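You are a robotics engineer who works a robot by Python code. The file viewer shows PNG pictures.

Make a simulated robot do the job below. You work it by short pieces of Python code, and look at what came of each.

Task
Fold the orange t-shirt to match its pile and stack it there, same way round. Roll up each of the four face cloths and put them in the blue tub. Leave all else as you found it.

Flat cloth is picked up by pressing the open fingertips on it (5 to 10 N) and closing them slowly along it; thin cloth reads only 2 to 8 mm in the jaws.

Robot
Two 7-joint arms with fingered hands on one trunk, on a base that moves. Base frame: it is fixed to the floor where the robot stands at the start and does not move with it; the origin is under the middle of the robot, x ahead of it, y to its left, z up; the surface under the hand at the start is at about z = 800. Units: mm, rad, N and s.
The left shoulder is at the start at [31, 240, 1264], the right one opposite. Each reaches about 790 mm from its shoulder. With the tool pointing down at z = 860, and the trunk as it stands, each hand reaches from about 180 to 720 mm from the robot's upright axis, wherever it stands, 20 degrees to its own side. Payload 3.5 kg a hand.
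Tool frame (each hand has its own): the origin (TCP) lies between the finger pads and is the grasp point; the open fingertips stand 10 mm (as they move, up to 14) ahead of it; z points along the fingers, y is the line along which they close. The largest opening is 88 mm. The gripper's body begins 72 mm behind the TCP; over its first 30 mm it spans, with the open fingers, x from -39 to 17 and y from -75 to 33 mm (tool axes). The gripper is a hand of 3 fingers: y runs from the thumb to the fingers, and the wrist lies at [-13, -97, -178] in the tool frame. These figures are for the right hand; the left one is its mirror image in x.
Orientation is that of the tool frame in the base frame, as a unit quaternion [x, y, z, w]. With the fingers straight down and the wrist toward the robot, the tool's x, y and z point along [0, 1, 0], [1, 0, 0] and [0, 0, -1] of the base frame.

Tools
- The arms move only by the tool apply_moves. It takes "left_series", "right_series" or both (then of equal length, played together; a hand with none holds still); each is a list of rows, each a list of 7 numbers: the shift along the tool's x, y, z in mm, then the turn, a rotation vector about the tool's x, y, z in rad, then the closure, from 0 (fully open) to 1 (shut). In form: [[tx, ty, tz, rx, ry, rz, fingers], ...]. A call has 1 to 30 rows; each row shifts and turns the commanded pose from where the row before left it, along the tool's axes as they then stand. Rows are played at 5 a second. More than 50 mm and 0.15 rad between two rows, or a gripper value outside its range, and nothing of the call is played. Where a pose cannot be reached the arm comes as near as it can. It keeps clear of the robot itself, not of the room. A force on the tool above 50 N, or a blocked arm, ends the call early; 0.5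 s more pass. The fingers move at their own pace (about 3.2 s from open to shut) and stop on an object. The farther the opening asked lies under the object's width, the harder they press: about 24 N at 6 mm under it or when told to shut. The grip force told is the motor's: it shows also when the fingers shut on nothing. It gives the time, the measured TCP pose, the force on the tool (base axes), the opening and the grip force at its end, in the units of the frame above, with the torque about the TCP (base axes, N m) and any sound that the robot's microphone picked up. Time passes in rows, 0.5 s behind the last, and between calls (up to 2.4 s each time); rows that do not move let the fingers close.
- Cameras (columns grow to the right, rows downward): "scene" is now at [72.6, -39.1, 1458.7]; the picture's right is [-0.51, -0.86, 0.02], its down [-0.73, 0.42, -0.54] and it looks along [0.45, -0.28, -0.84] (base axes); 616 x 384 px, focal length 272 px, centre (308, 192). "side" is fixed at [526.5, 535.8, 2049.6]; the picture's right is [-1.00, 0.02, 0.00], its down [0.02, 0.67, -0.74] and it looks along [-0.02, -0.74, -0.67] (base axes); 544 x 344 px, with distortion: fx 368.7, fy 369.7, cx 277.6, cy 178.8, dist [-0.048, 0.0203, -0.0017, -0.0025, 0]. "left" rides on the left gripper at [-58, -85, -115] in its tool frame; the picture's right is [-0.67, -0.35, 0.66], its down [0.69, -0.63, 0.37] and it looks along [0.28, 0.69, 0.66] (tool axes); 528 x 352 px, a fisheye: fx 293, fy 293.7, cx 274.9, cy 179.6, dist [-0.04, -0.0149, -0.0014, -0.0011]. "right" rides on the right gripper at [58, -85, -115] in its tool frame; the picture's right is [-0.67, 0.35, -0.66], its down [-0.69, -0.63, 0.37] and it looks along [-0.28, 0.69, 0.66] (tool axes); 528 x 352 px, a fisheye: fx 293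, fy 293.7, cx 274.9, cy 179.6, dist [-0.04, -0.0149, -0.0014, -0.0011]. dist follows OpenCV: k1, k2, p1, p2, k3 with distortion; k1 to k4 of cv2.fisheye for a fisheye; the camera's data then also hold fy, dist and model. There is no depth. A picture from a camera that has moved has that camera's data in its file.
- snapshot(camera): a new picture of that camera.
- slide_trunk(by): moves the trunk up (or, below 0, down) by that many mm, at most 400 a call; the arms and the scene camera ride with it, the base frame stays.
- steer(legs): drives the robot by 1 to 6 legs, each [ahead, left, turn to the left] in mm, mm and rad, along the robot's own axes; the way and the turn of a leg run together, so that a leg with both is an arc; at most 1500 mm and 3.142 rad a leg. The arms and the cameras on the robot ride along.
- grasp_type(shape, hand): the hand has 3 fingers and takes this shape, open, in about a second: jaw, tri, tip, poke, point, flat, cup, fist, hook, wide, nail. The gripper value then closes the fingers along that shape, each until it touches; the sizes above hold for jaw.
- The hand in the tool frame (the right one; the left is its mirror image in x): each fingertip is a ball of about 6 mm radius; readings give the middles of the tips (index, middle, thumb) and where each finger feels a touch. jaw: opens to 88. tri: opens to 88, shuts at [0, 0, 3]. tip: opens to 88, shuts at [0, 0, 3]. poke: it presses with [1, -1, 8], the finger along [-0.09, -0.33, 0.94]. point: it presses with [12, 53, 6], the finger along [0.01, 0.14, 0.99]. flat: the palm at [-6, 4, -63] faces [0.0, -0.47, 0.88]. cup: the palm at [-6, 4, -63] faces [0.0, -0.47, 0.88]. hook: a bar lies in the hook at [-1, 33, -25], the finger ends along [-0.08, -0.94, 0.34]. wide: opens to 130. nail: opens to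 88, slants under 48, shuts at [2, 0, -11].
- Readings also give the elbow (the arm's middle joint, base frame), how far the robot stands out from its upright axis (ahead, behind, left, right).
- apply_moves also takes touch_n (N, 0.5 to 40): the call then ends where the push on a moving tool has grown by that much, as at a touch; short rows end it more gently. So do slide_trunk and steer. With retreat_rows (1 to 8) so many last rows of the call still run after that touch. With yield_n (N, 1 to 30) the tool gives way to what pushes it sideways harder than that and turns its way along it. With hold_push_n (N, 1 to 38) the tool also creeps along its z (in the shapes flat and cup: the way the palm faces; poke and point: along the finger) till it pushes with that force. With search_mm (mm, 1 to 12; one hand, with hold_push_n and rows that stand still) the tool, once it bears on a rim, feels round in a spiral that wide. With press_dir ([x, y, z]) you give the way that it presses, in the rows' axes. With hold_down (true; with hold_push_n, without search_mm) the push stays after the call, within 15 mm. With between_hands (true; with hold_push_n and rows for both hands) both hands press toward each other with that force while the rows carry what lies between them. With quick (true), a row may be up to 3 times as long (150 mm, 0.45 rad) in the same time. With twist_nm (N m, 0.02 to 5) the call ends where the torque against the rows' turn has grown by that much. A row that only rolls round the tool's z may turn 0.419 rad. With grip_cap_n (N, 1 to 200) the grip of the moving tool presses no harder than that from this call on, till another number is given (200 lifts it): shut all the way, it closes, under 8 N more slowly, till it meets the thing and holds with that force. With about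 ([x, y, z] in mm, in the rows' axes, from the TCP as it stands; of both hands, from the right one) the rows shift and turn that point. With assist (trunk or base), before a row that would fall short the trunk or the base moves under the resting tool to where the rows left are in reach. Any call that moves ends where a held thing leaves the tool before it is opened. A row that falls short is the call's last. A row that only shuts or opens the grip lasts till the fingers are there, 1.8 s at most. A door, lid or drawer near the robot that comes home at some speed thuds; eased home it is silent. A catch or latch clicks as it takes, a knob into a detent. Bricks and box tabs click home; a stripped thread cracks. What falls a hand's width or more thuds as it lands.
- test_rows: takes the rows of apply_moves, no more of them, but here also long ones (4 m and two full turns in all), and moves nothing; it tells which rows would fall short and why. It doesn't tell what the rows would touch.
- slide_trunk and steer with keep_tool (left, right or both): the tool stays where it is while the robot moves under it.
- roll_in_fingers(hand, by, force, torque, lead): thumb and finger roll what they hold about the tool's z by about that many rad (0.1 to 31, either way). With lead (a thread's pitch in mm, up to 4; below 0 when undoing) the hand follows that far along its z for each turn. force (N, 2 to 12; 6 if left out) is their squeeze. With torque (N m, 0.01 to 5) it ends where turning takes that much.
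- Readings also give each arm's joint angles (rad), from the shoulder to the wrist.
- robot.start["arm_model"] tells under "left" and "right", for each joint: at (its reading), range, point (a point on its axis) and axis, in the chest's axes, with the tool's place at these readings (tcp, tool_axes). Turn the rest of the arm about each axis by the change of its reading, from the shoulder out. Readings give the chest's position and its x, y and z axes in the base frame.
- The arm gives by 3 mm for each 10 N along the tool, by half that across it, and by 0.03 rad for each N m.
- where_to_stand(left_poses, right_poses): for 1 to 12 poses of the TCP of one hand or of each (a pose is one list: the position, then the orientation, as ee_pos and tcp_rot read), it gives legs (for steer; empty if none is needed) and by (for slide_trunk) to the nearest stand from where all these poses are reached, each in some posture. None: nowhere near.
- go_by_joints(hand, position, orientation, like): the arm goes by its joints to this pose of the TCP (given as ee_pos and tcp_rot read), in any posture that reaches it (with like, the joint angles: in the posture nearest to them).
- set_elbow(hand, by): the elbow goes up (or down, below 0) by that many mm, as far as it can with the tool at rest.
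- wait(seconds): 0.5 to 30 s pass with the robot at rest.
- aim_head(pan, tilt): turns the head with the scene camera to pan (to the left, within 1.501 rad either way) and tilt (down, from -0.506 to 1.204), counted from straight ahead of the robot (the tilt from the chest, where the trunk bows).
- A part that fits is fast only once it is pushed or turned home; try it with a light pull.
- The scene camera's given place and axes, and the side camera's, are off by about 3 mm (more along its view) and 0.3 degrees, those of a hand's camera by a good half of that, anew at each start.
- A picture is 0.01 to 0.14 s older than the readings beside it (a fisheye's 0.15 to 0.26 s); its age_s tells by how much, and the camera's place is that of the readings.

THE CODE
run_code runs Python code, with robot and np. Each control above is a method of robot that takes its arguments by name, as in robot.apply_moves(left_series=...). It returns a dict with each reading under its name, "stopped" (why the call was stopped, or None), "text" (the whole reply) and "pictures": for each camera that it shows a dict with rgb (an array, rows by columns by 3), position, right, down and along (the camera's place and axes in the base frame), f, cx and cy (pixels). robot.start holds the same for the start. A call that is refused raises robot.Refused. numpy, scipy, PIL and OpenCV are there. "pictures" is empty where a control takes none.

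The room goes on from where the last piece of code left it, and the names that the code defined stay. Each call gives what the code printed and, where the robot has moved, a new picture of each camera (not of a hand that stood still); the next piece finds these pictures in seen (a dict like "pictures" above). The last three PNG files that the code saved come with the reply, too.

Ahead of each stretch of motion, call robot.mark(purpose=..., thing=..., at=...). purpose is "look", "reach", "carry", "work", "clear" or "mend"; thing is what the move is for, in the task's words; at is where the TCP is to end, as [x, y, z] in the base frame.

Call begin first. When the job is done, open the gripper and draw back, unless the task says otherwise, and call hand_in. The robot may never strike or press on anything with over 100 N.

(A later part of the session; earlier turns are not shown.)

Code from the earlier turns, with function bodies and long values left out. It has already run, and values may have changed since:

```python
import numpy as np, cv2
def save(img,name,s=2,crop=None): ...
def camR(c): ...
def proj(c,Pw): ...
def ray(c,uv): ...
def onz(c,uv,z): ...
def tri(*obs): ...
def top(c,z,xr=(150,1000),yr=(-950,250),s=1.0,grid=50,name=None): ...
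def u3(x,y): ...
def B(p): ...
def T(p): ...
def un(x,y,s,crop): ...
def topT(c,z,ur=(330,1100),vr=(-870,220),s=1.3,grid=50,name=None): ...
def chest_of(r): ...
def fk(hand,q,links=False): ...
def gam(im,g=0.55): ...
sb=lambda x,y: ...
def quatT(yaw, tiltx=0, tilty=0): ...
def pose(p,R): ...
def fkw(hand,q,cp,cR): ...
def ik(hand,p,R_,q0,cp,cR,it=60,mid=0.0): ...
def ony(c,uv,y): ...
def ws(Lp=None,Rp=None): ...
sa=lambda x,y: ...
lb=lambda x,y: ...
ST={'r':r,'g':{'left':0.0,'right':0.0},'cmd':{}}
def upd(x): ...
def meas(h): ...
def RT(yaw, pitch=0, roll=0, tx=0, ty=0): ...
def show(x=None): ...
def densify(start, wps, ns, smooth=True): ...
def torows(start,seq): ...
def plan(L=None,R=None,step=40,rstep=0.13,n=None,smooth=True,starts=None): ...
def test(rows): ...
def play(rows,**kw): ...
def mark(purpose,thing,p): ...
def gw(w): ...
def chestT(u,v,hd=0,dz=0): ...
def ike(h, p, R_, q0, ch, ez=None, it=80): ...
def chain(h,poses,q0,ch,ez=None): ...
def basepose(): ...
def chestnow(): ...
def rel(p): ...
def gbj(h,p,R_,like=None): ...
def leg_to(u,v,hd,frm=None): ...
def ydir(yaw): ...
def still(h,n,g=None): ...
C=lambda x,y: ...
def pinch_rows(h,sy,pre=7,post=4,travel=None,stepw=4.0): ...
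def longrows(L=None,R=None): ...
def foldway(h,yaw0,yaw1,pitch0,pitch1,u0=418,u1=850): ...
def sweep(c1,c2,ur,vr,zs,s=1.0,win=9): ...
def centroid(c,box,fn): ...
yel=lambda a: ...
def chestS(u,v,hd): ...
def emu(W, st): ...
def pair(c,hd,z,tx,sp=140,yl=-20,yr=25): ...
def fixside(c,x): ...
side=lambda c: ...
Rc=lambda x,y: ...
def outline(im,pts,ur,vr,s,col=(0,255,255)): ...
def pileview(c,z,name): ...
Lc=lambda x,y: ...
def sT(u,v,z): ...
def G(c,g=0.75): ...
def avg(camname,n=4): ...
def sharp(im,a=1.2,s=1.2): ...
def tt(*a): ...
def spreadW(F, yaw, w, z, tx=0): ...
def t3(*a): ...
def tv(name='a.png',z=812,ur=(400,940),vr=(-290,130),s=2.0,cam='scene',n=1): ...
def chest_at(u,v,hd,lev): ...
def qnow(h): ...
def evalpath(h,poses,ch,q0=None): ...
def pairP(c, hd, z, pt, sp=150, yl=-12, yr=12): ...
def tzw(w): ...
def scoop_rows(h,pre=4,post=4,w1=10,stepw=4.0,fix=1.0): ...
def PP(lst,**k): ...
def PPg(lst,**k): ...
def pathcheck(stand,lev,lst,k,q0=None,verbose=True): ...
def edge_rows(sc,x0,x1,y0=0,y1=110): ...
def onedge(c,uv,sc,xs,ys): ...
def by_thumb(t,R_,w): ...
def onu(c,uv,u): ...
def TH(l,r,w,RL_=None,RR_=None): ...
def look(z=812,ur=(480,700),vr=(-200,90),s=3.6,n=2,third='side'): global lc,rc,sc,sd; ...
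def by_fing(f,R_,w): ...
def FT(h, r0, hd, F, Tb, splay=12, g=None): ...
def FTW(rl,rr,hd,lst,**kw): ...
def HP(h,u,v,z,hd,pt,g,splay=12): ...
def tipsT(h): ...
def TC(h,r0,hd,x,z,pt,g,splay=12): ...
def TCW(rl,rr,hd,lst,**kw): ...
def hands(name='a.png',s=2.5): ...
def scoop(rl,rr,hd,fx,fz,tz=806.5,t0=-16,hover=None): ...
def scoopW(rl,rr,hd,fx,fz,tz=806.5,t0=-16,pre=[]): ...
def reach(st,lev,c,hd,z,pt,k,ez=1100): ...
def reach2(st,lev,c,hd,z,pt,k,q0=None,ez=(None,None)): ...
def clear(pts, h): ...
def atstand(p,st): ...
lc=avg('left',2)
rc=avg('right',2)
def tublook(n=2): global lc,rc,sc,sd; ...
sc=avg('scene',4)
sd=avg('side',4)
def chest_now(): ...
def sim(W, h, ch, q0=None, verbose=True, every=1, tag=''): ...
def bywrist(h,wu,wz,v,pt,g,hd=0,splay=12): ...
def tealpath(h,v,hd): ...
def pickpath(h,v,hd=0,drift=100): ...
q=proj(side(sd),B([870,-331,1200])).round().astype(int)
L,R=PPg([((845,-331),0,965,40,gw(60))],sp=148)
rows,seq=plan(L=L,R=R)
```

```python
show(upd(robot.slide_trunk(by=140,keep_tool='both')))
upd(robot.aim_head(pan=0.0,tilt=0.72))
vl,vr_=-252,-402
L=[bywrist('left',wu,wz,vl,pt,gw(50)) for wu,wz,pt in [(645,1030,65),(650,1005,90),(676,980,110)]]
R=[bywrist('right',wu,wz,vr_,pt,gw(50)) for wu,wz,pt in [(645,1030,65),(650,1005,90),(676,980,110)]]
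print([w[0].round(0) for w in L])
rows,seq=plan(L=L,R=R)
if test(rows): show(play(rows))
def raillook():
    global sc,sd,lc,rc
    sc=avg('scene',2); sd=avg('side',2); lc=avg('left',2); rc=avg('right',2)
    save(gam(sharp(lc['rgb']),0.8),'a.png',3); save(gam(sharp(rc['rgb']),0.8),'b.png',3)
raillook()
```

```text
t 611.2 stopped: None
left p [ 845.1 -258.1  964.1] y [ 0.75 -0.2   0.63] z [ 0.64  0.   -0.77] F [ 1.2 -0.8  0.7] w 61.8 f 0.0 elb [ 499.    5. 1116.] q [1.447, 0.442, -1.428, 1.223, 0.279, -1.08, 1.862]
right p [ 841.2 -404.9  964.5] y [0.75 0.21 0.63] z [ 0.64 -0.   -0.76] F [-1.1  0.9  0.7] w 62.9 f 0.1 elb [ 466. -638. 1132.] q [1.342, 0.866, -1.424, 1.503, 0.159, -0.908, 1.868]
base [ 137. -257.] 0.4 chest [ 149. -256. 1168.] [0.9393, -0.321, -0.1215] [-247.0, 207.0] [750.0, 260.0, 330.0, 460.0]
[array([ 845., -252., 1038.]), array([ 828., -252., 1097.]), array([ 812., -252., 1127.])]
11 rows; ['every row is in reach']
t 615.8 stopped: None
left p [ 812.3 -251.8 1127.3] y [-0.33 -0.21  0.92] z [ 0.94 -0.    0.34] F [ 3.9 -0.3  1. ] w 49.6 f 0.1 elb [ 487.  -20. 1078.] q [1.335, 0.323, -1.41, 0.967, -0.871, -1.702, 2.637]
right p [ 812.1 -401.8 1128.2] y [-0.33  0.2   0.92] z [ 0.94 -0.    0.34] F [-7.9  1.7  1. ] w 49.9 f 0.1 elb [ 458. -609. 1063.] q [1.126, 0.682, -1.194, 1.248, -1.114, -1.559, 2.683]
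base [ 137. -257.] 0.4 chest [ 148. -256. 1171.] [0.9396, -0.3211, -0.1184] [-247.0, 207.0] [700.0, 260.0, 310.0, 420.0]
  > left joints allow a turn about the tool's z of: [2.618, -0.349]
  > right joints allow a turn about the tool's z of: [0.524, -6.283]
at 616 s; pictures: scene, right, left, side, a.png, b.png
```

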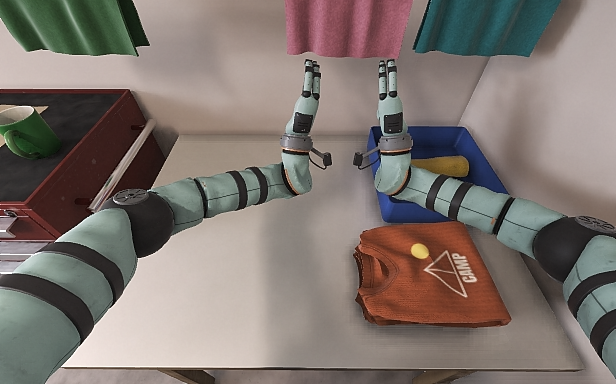

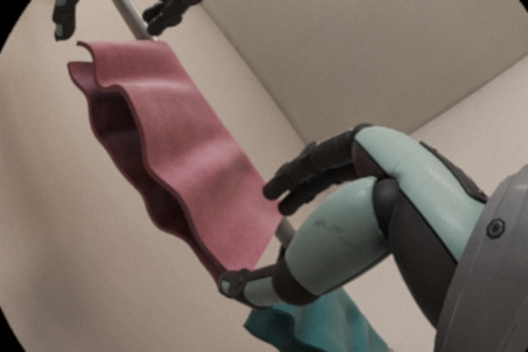

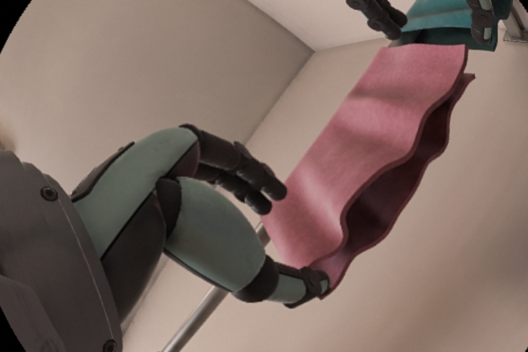

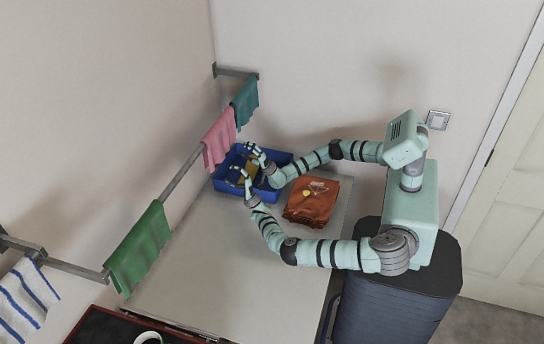

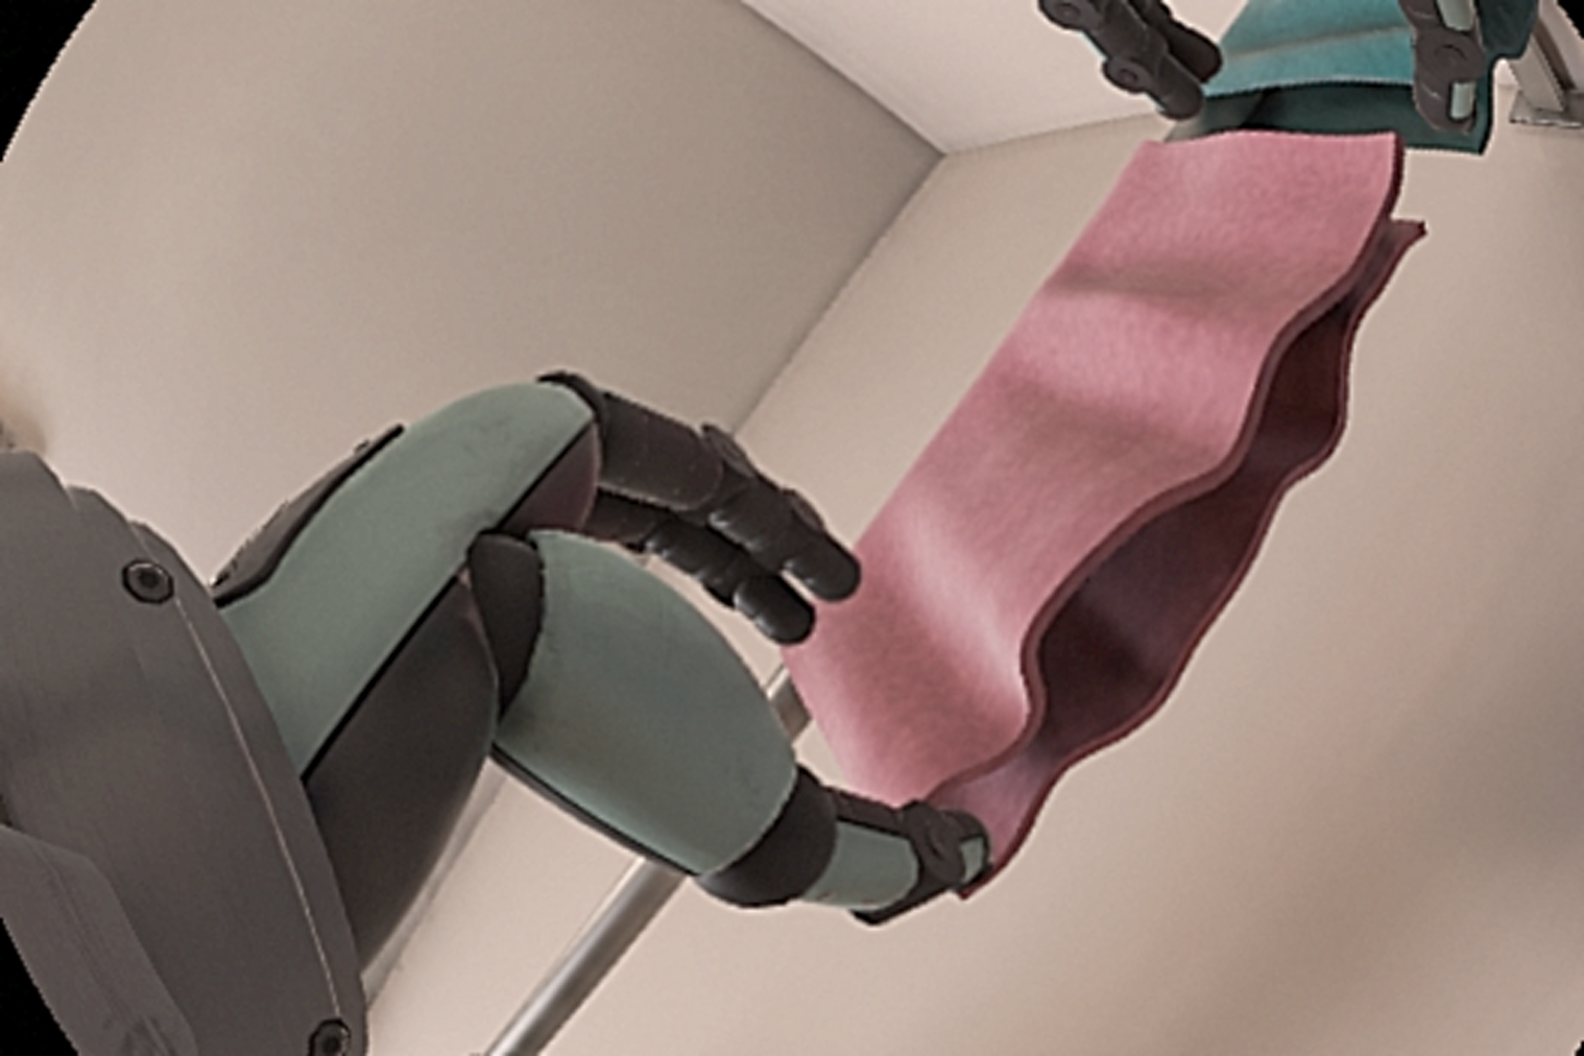

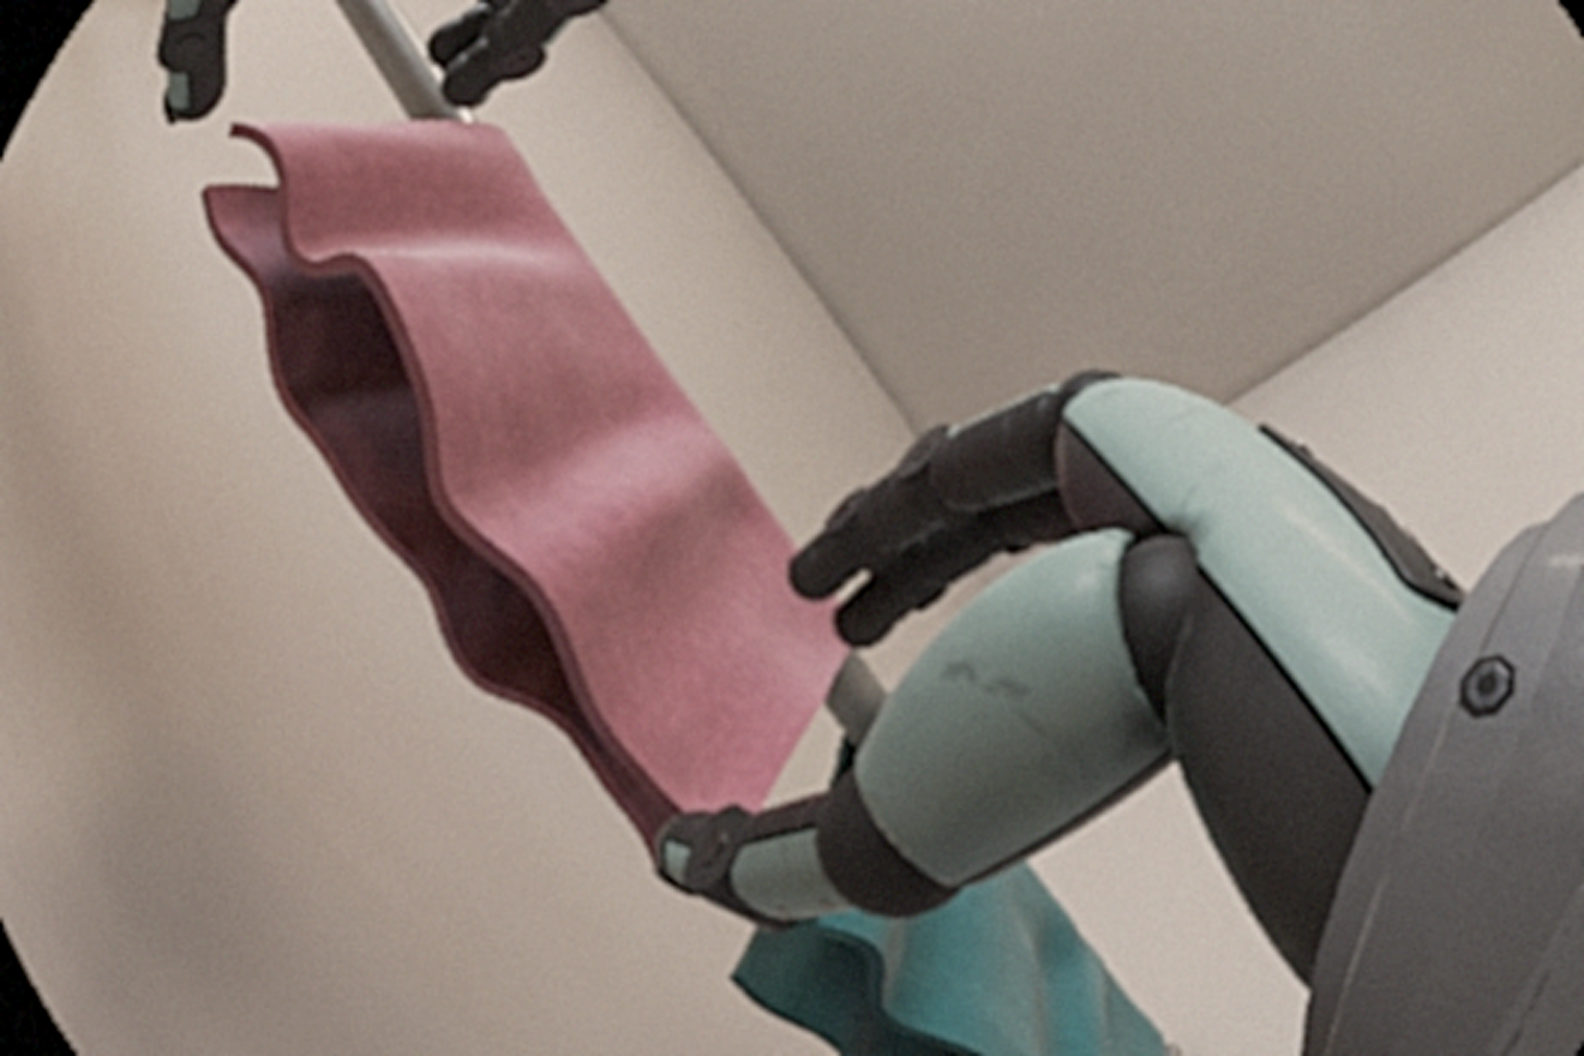

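```python
def P3(x,y): return ((x+.5)/3-.5,(y+.5)/3-.5)
fL=[(950,785),(1020,745),(1035,700),(1030,650),(1060,598),(1120,540),(1180,495),(1230,465),(1258,410),(1280,345),(1330,295),(1375,240),(1398,190),(1400,135)]
fR=[(235,127),(270,145),(283,190),(290,240),(315,265),(360,262),(395,310),(425,380),(438,470),(460,520),(530,580),(565,650),(600,735),(660,810)]
bL=[(965,895),(1010,850),(1060,775),(1150,715),(1200,630),(1250,560),(1285,490),(1335,440),(1348,350),(1385,285),(1425,230)]
bR=[(205,192),(225,240),(265,300),(275,380),(330,460),(400,555),(435,610),(470,675),(560,720),(610,790),(660,870)]
def edge3(fL,fR,zs=np.arange(1125,1180,1.)):
    from scipy.spatial import cKDTree
    best=None
    for z in zs:
        A=np.array([T(onz(lc,P3(*p),z)) for p in fL]); Bq=np.array([T(onz(rc,P3(*p),z)) for p in fR])
        dn=lambda X: np.vstack([np.linspace(a,b,12) for a,b in zip(X[:-1],X[1:])])
        A_,B_=dn(A),dn(Bq); e=np.median(cKDTree(A_).query(B_)[0])+np.median(cKDTree(B_).query(A_)[0])+.5*np.mean(cKDTree(A_).query(B_)[0])
        if best is None or e<best[0]: best=(e,z,A,Bq)
    print('z',best[1],'e',round(best[0],1)); print(' L',best[2][:,:2].round(0).tolist()); print(' R',best[3][:,:2].round(0).tolist()); return best
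f=edge3(fL,fR); b_=edge3(bL,bR)
print(t3((lc,P3(965,895)),(rc,P3(205,192))), t3((lc,P3(1030,650)),(rc,P3(360,262))))
print(t3((sc,(287,54)),(rc,P3(235,127))))
```

```text
z 1151.0 e 6.1
 L [[858.0, -237.0], [866.0, -253.0], [861.0, -264.0], [852.0, -273.0], [849.0, -286.0], [853.0, -303.0], [860.0, -320.0], [867.0, -333.0], [865.0, -348.0], [860.0, -363.0], [866.0, -384.0], [870.0, -407.0], [869.0, -425.0], [861.0, -438.0]]
 R [[862.0, -209.0], [854.0, -226.0], [858.0, -240.0], [863.0, -252.0], [860.0, -264.0], [848.0, -274.0], [847.0, -290.0], [850.0, -308.0], [862.0, -325.0], [865.0, -337.0], [858.0, -357.0], [863.0, -374.0], [870.0, -395.0], [871.0, -418.0]]
z 1162.0 e 3.6
 L [[896.0, -206.0], [897.0, -224.0], [893.0, -249.0], [906.0, -275.0], [901.0, -300.0], [901.0, -323.0], [898.0, -343.0], [904.0, -364.0], [891.0, -385.0], [891.0, -409.0], [895.0, -436.0]]
 R [[894.0, -202.0], [895.0, -222.0], [892.0, -249.0], [904.0, -268.0], [901.0, -297.0], [899.0, -330.0], [900.0, -347.0], [904.0, -366.0], [888.0, -389.0], [890.0, -411.0], [895.0, -437.0]]
(array([ 883.7, -212.6, 1150.5]), [0.7, 0.7]) (array([ 851.5, -272.5, 1153.2]), [1.3, 1.3])
(array([ 862.1, -209.6, 1150.7]), [0.3, 0.3])
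at 616 s; pictures: none, as the robot has not moved
```

```python
RL,RR=RT(-12,110),RT(12,110)
L=[by_thumb((876,-249,1134),RL,50),by_thumb((876,-249,1165),RL,50)]
R=[by_thumb((880,-399,1134),RR,50),by_thumb((880,-399,1165),RR,50)]
rows,seq=plan(L=L,R=R,n=[3,3],smooth=False)
for h in rows: rows[h]+=pinch_rows(h,-1,pre=0,post=2,travel=22,stepw=5)
if test(rows):
    mark('reach','pink face cloth',(874,-324,1170))
    show(play(rows,grip_cap_n=16))
raillook()
```

```text
17 rows; ['every row is in reach']
t 619.7 stopped: None
left p [ 870.8 -251.7 1172.1] y [-0.33 -0.21  0.92] z [ 0.94 -0.    0.34] F [ 3.5 -0.7  2.8] w 10.1 f 15.8 elb [ 489.  -83. 1105.] q [1.473, 0.148, -1.401, 0.483, -0.929, -1.529, 2.843]
right p [ 873.5 -397.3 1173.2] y [-0.34  0.21  0.92] z [0.94 0.   0.34] F [-7.   1.9  2.9] w 8.4 f 16.0 elb [ 486. -561. 1096.] q [1.3, 0.565, -1.222, 0.904, -1.127, -1.456, 2.824]
base [ 137. -257.] 0.4 chest [ 148. -256. 1171.] [0.9396, -0.3211, -0.1184] [-247.0, 207.0] [750.0, 260.0, 310.0, 370.0]
  > left_mean force: [3.13, -1.8, 2.8]
  > right_mean force: [-6.11, 3.78, 2.98]
  > left joints allow a turn about the tool's z of: [2.793, 0.0]
  > right joints allow a turn about the tool's z of: [0.175, -6.283]
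at 621 s; pictures: scene, right, left, side, a.png, b.png
```

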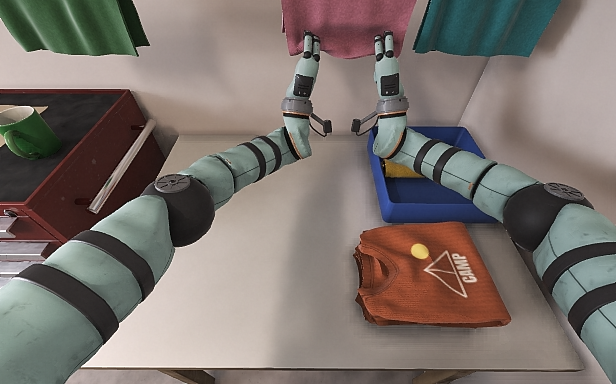

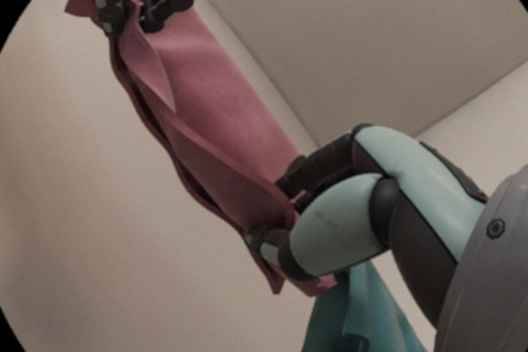

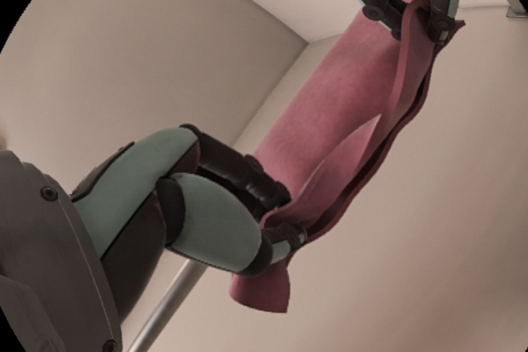

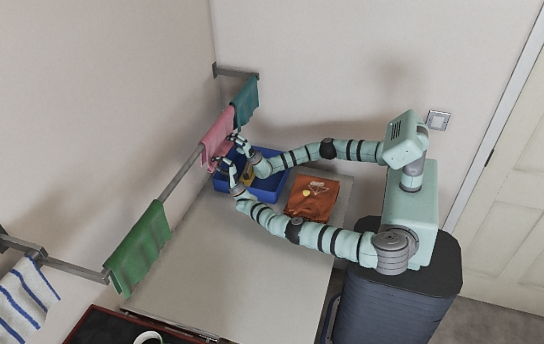

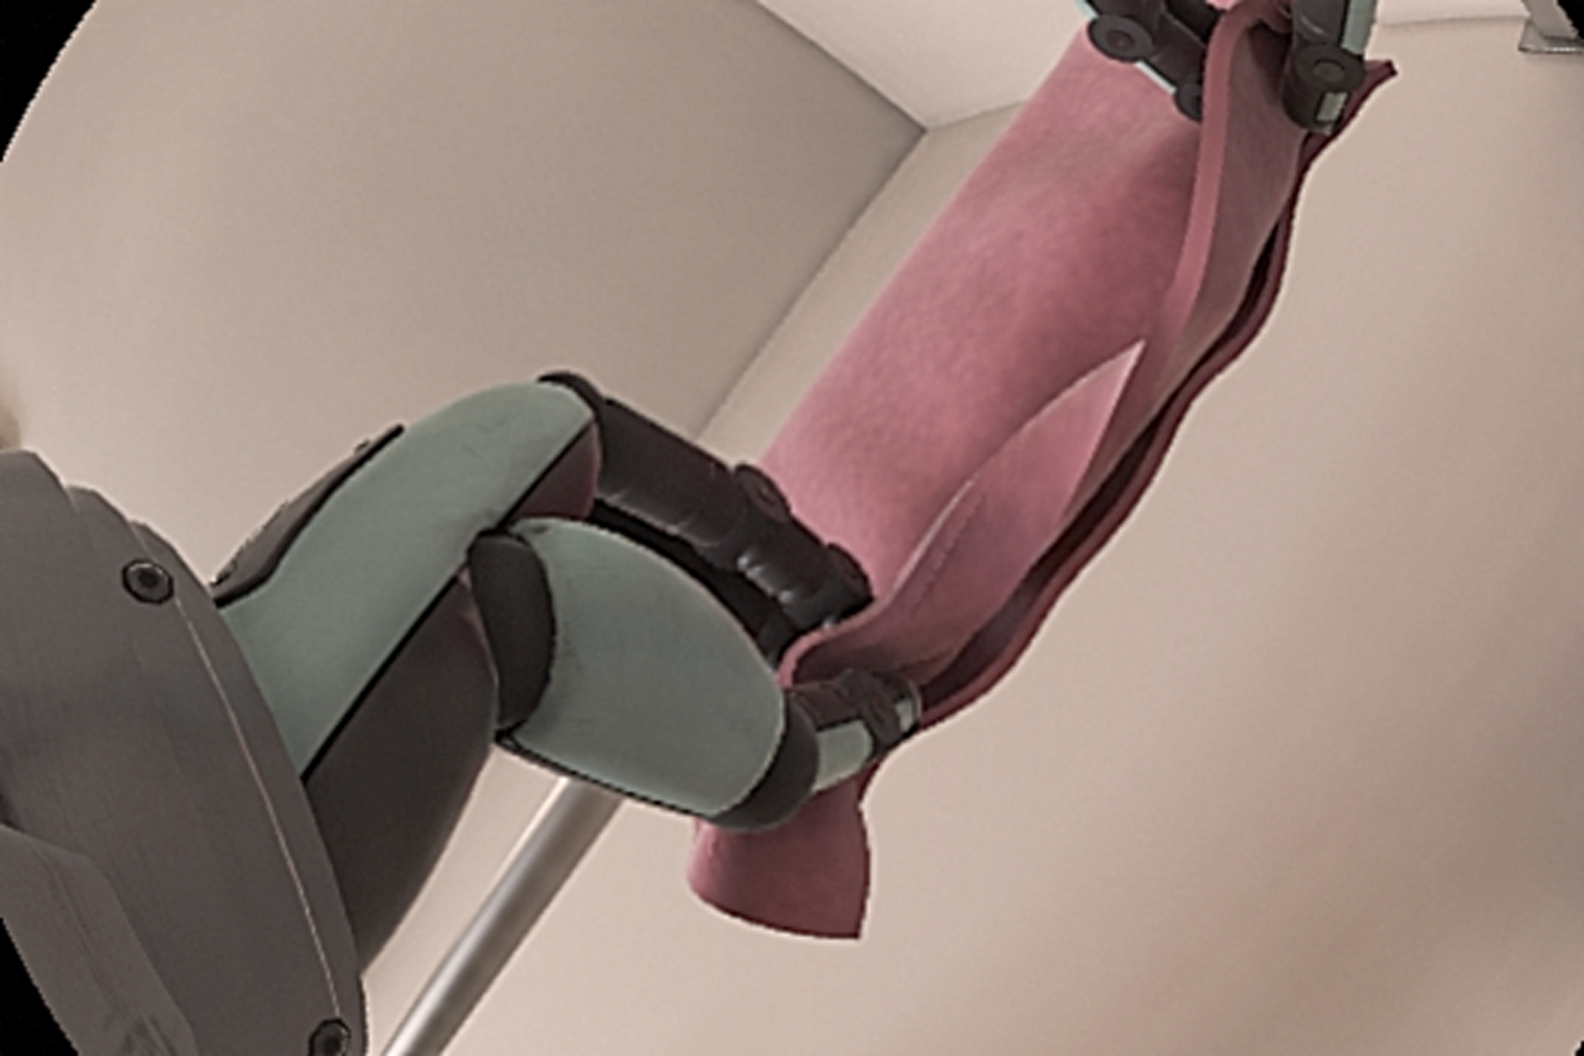

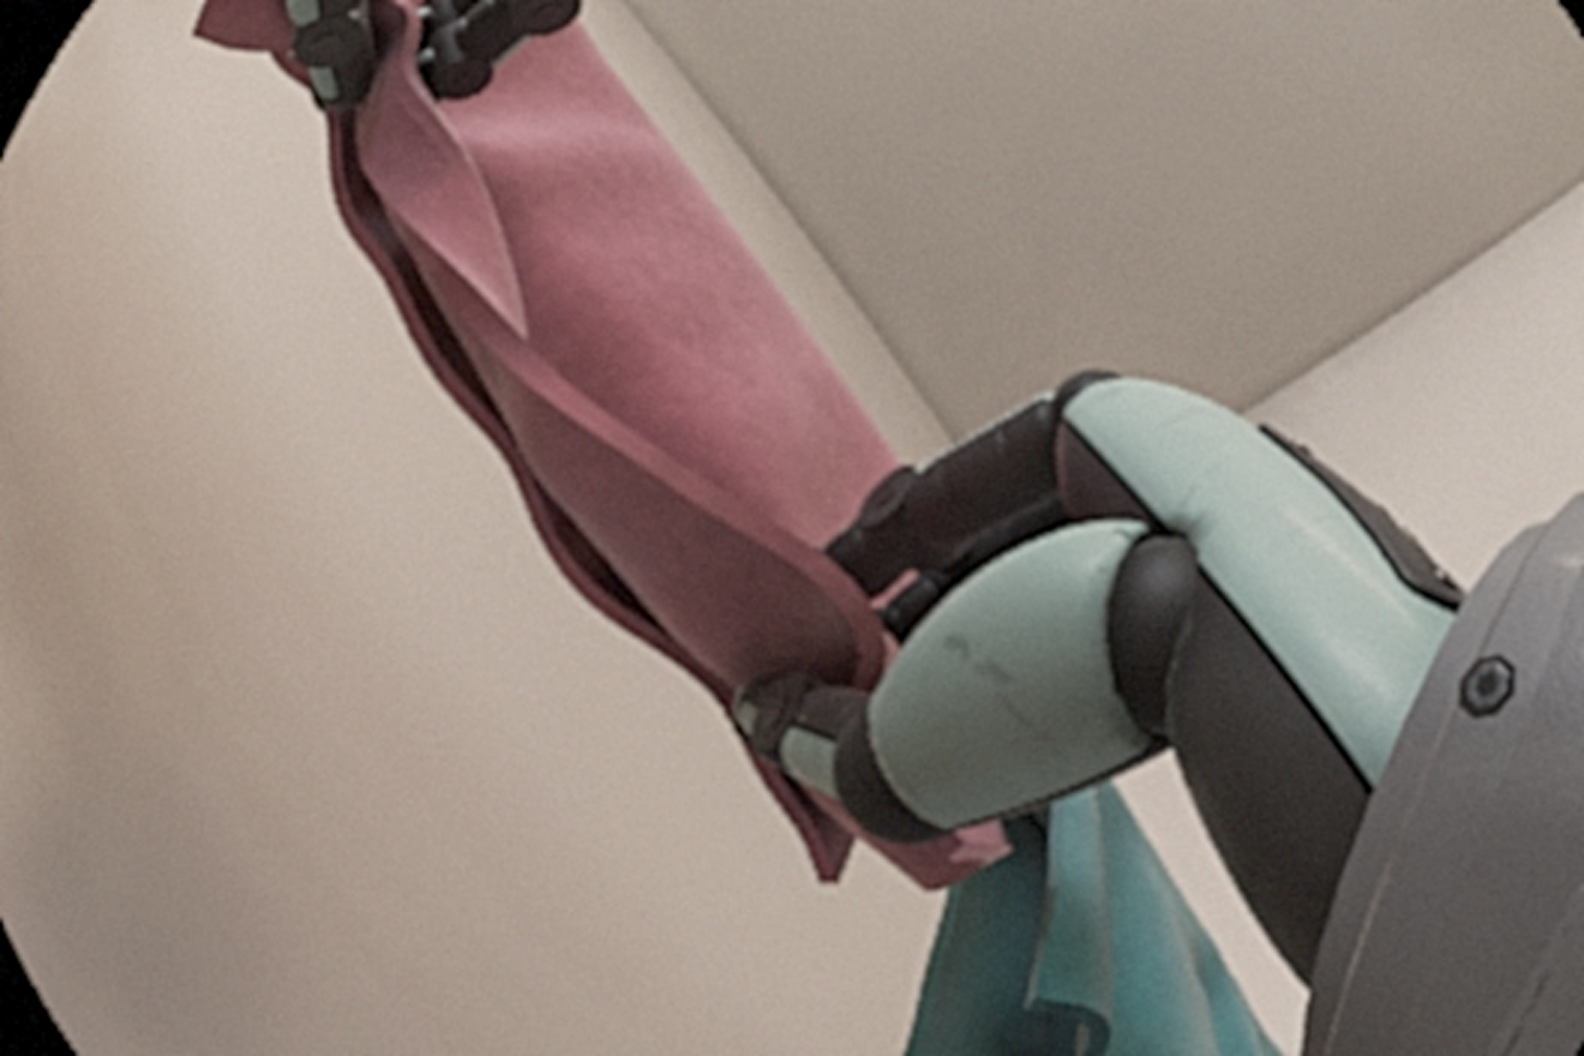

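```python
L=[];R=[]
for u,v,z,pt,sp in [(805,-322,1200,95,153),(725,-300,1228,66,156),(655,-257,1222,38,156)]:
    a,b=PPg([((u,v),0,z,pt,1.0)],sp=sp); L+=a;R+=b
rows,seq=plan(L=L,R=R,step=28)
if test(rows):
    mark('carry','pink face cloth',(655,-160,1222))
    show(play(rows))
    if not ST['r']['stopped']: show(upd(robot.steer(legs=[leg_to(141,-160,0)])))
sc=avg('scene',2); sd=avg('side',2); lc=avg('left',2); rc=avg('right',2)
q=proj(side(sd),B([660,-160,1060])).round().astype(int); save(gam(sharp(sd['rgb']),0.8),'c.png',7,(q[0]-70,q[1]-75,q[0]+70,min(344,q[1]+75)))
save(gam(sharp(sc['rgb'],.6),0.8),'b.png',2.4); hands('a.png',2.0)
```

```text
11 rows; ['every row is in reach']
t 623.4 stopped: None
left p [ 652.7 -178.3 1222. ] y [ 0.77 -0.21  0.61] z [ 0.62 -0.   -0.79] F [ 3.3 -6.7  0.4] w 6.7 f 15.3 elb [ 472.  120. 1197.] q [1.492, 0.867, -0.752, 2.206, 1.216, -2.03, 1.754]
right p [ 652.8 -332.7 1221.2] y [0.77 0.22 0.6 ] z [ 0.62  0.   -0.79] F [-2.5  6.7  0.4] w 6.1 f 16.3 elb [ 462. -643. 1227.] q [1.583, 0.967, -0.874, 2.222, 1.223, -1.929, 1.805]
base [ 137. -257.] 0.4 chest [ 146. -254. 1172.] [0.9398, -0.3214, -0.1163] [-247.0, 207.0] [540.0, 260.0, 440.0, 460.0]
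  > left joints allow a turn about the tool's z of: [2.967, -0.698]
  > right joints allow a turn about the tool's z of: [0.698, -2.967]
t 625.4 stopped: None
left p [ 658.   -81.3 1222. ] y [ 0.77 -0.21  0.6 ] z [ 0.62 -0.01 -0.79] F [ 0.7 -6.6 -0.7] w 6.7 f 15.6 elb [ 478.  214. 1197.] q [1.494, 0.867, -0.752, 2.204, 1.22, -2.032, 1.756]
right p [ 656.6 -235.3 1221. ] y [0.77 0.22 0.6 ] z [ 0.62 -0.01 -0.79] F [-4.   6.   1.2] w 5.8 f 16.1 elb [ 465. -548. 1228.] q [1.585, 0.967, -0.876, 2.222, 1.225, -1.932, 1.806]
base [ 140. -156.] 0.1 chest [ 151. -155. 1172.] [0.9377, -0.3271, -0.1167] [-248.0, 206.0] [540.0, 260.0, 450.0, 450.0]
at 630 s; pictures: scene, right, left, side, c.png, b.png, a.png
```

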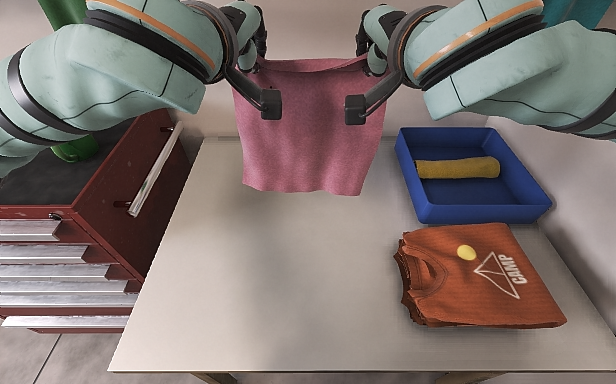

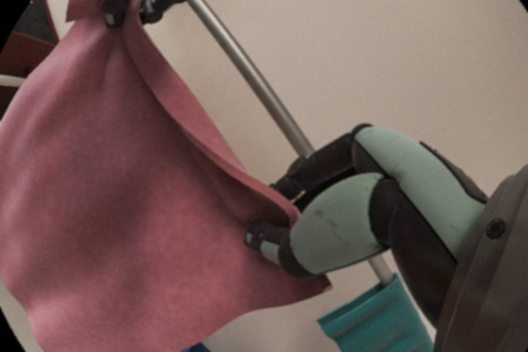

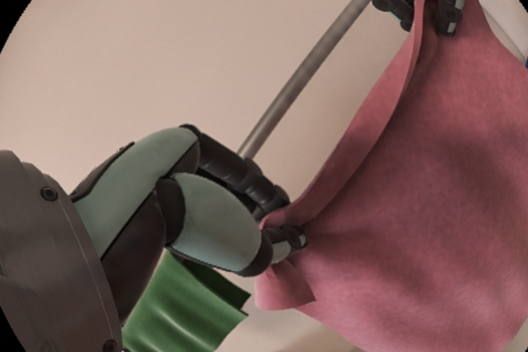

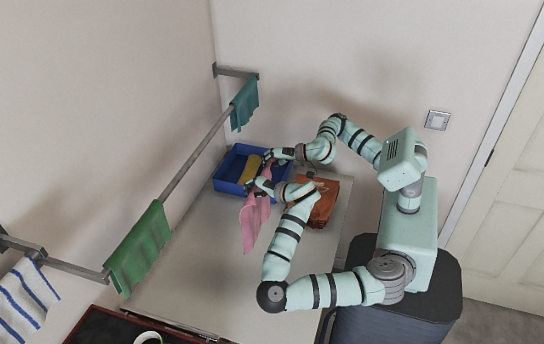

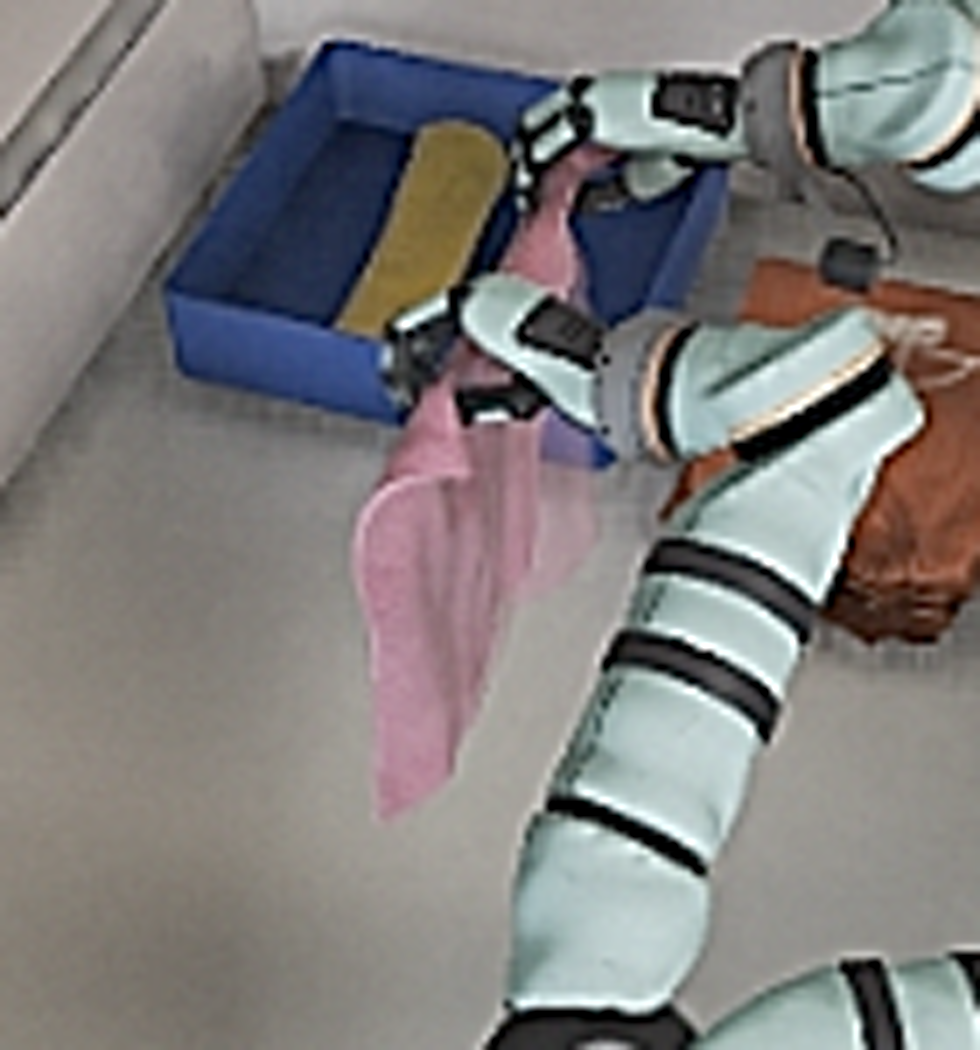

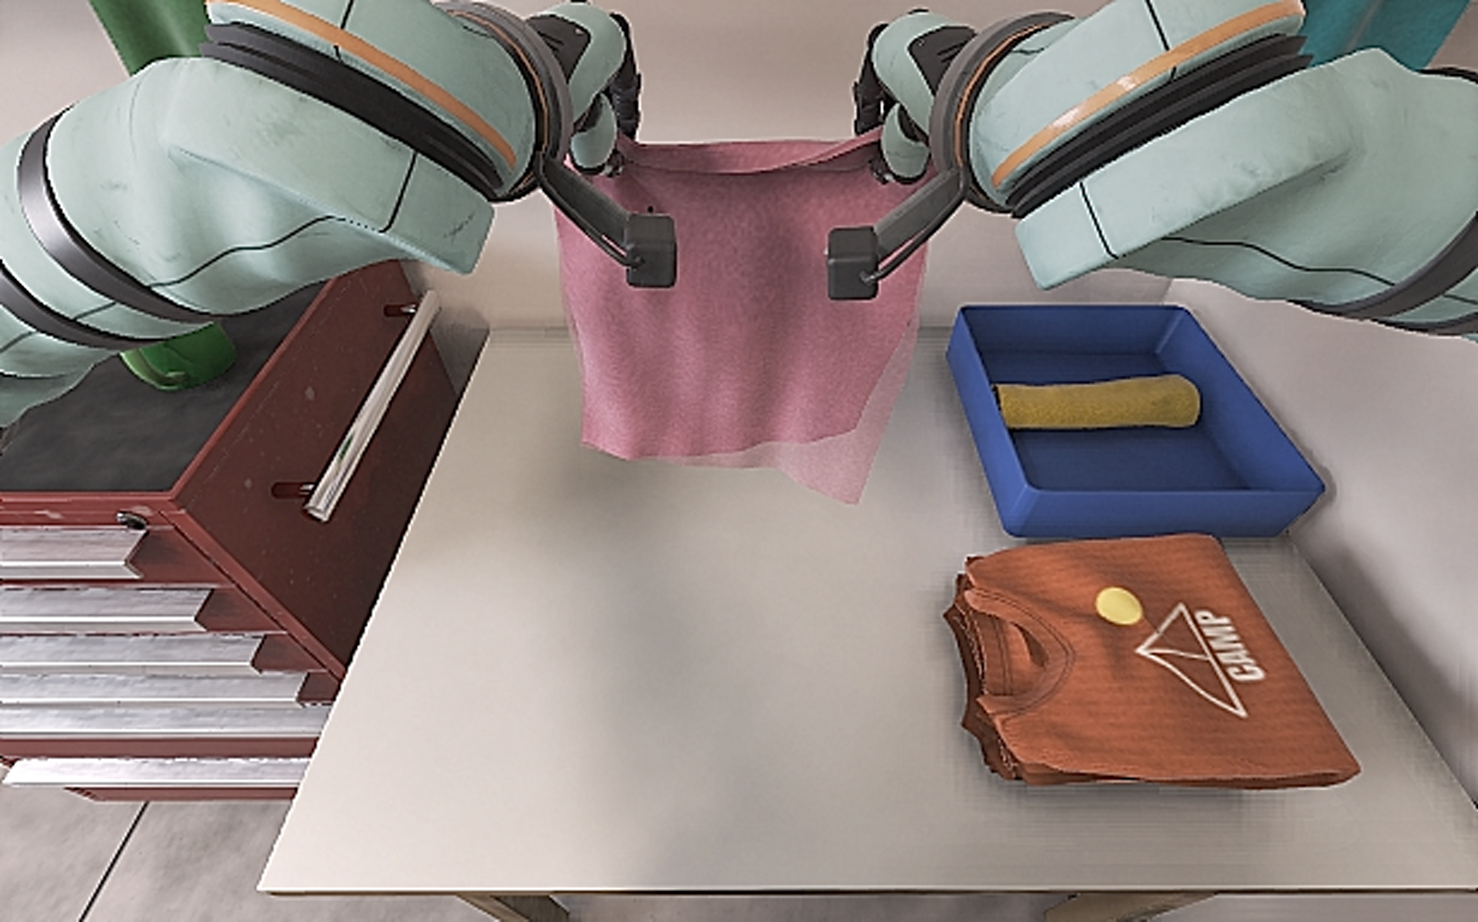

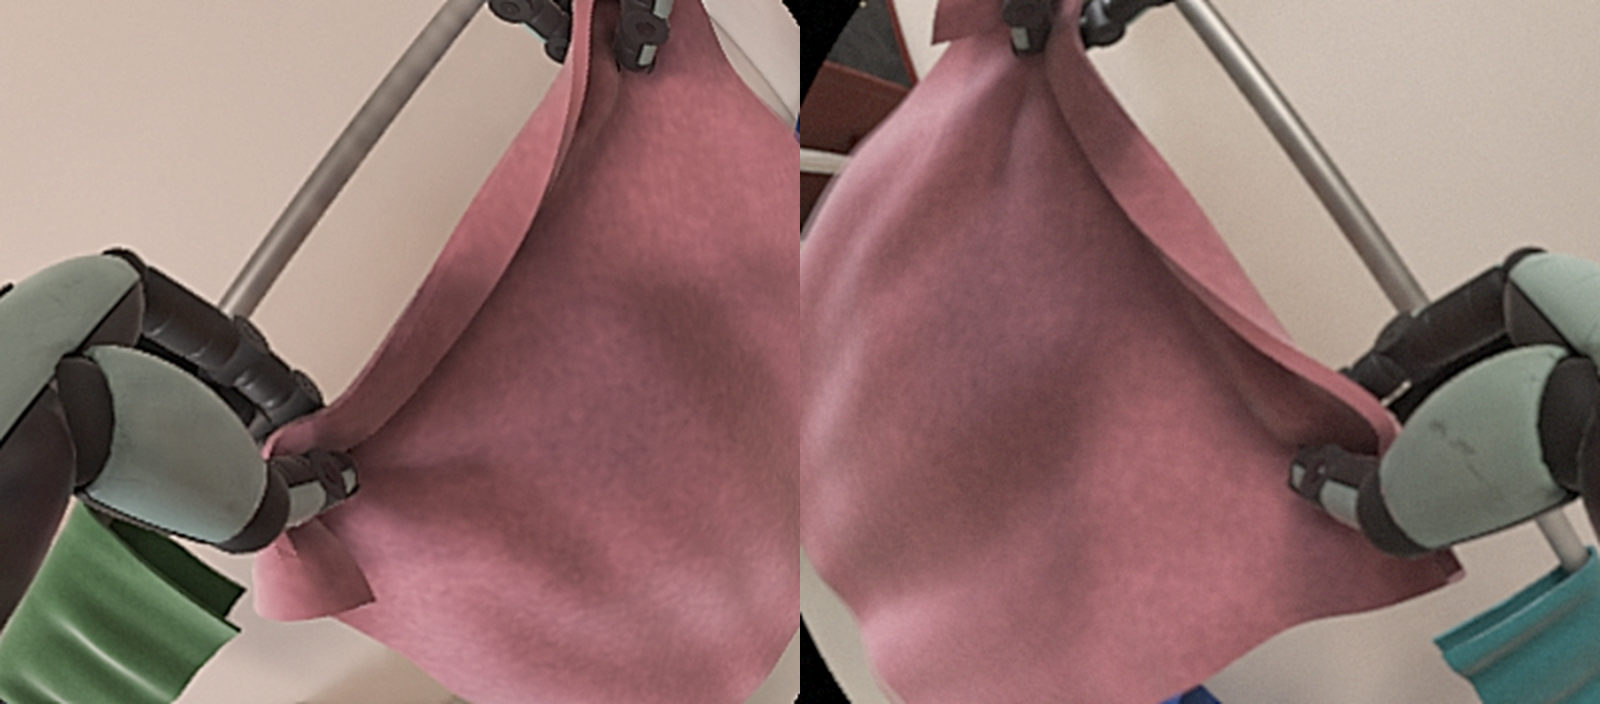

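```python
sc=avg('scene',1); sd=avg('side',1)
q=proj(side(sd),B([660,-160,1060])).round().astype(int); save(gam(sharp(sd['rgb']),0.8),'c.png',7,(q[0]-70,q[1]-75,q[0]+70,min(344,q[1]+75))); print(q)
save(gam(sharp(sc['rgb'],.6),0.8),'b.png',5,(200,30,420,230))
```

```text
[259 212]
at 631 s; pictures: c.png, b.png
```

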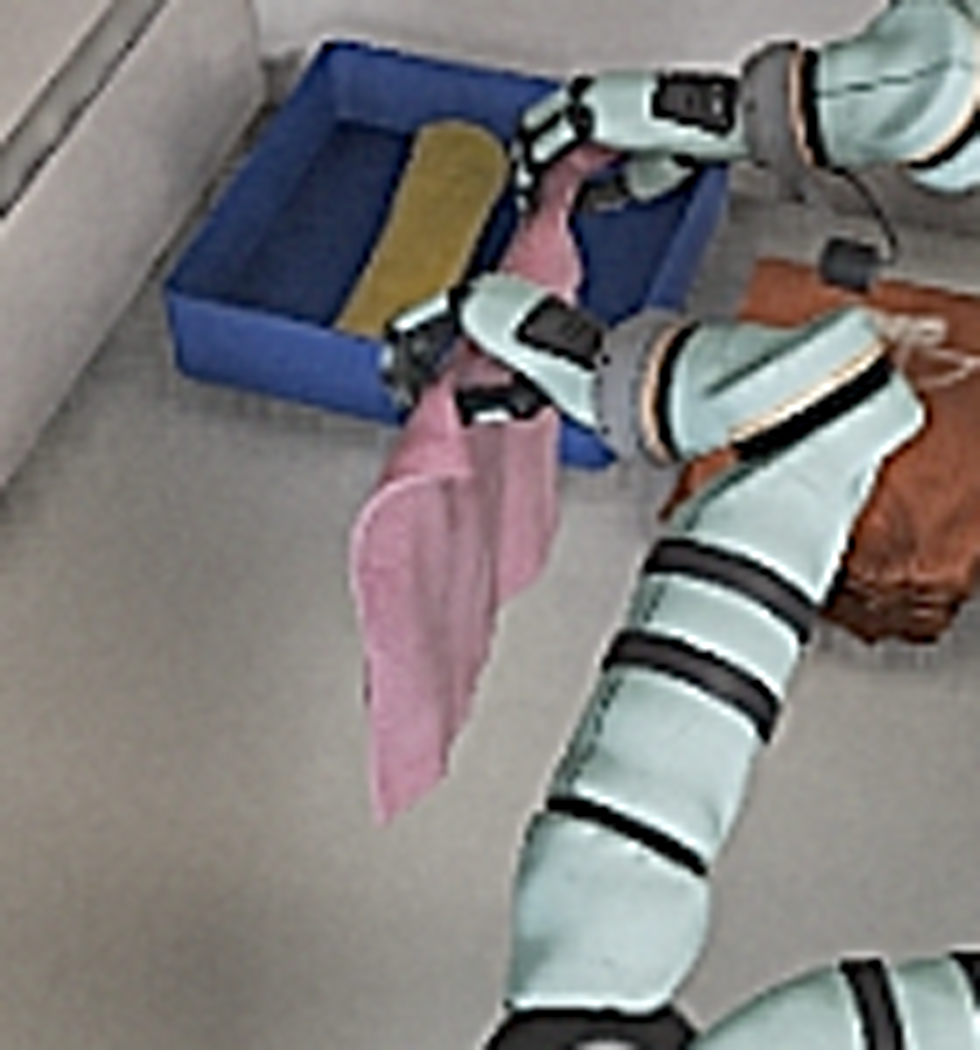

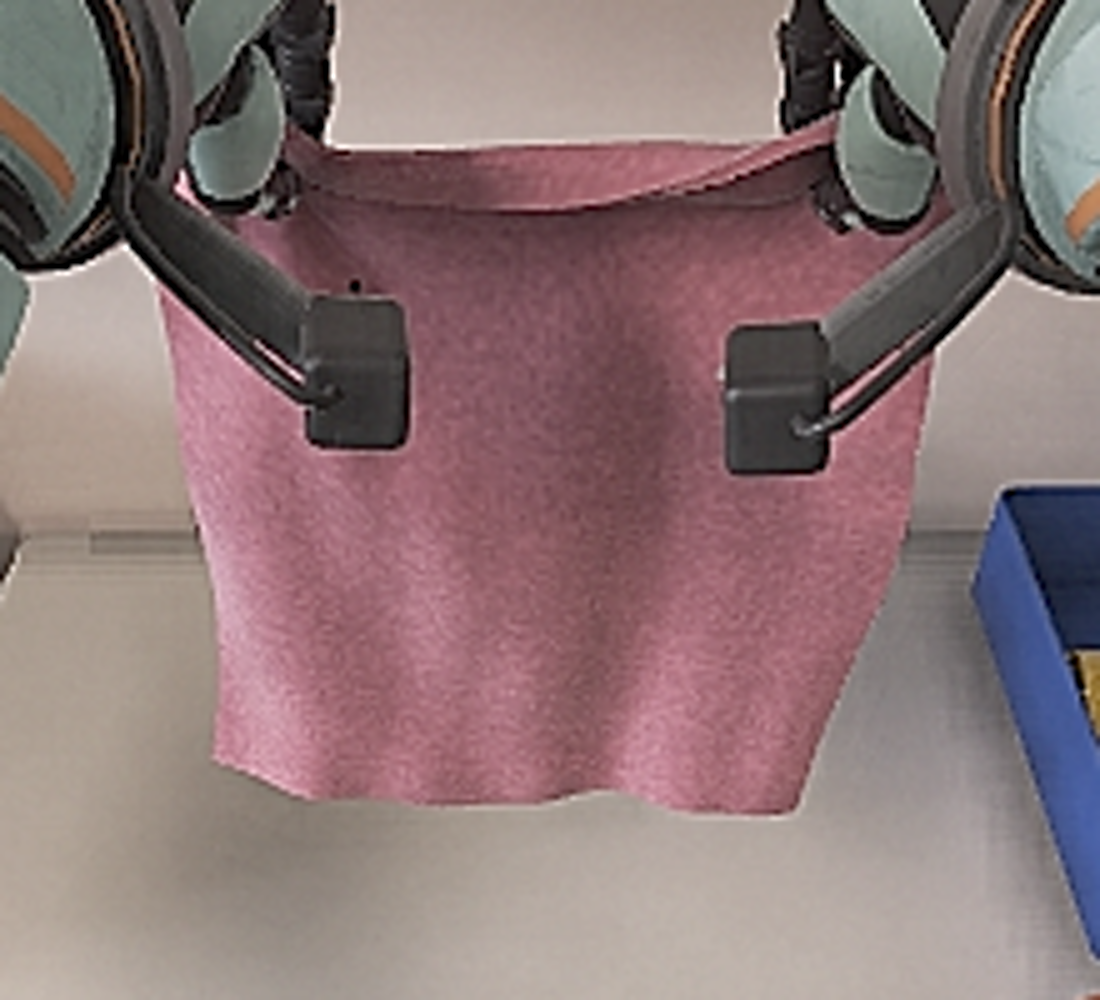

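```python
s_=side(sd); c0=(q[0]-70,q[1]-75)
print(t3((sc,un(215,758,5,(200,30))),(s_,un(380,822,7,c0))))
print(t3((sc,un(797,812,5,(200,30))),(s_,un(552,545,7,c0))))
vc=-158
def laypath(vc,Lh,sp=152):
    dz=Lh-250
    k=[(735,1150+dz,28),(790,1090+dz,20),(778,1058+dz,18),(728,1030+dz,14),(672,995+dz*.8,9),(612,948+dz*.5,3),(556,897+dz*.2,-4),(515,862,-12)]
    return PPg([((u,vc),0,z,pt,1.0) for u,z,pt in k],sp=sp)
L,R=laypath(vc,272); rows,seq=plan(L=L,R=R,step=[40,35,26,26,26,26,26,26]); print(test(rows))
```

```text
(array([674.5, -25.6, 976.6]), [1.3, 1.3])
(array([ 667.6, -266.1,  941.4]), [5.9, 5.9])
25 rows; ['every row is in reach']
True
at 631 s; pictures: scene, side
```

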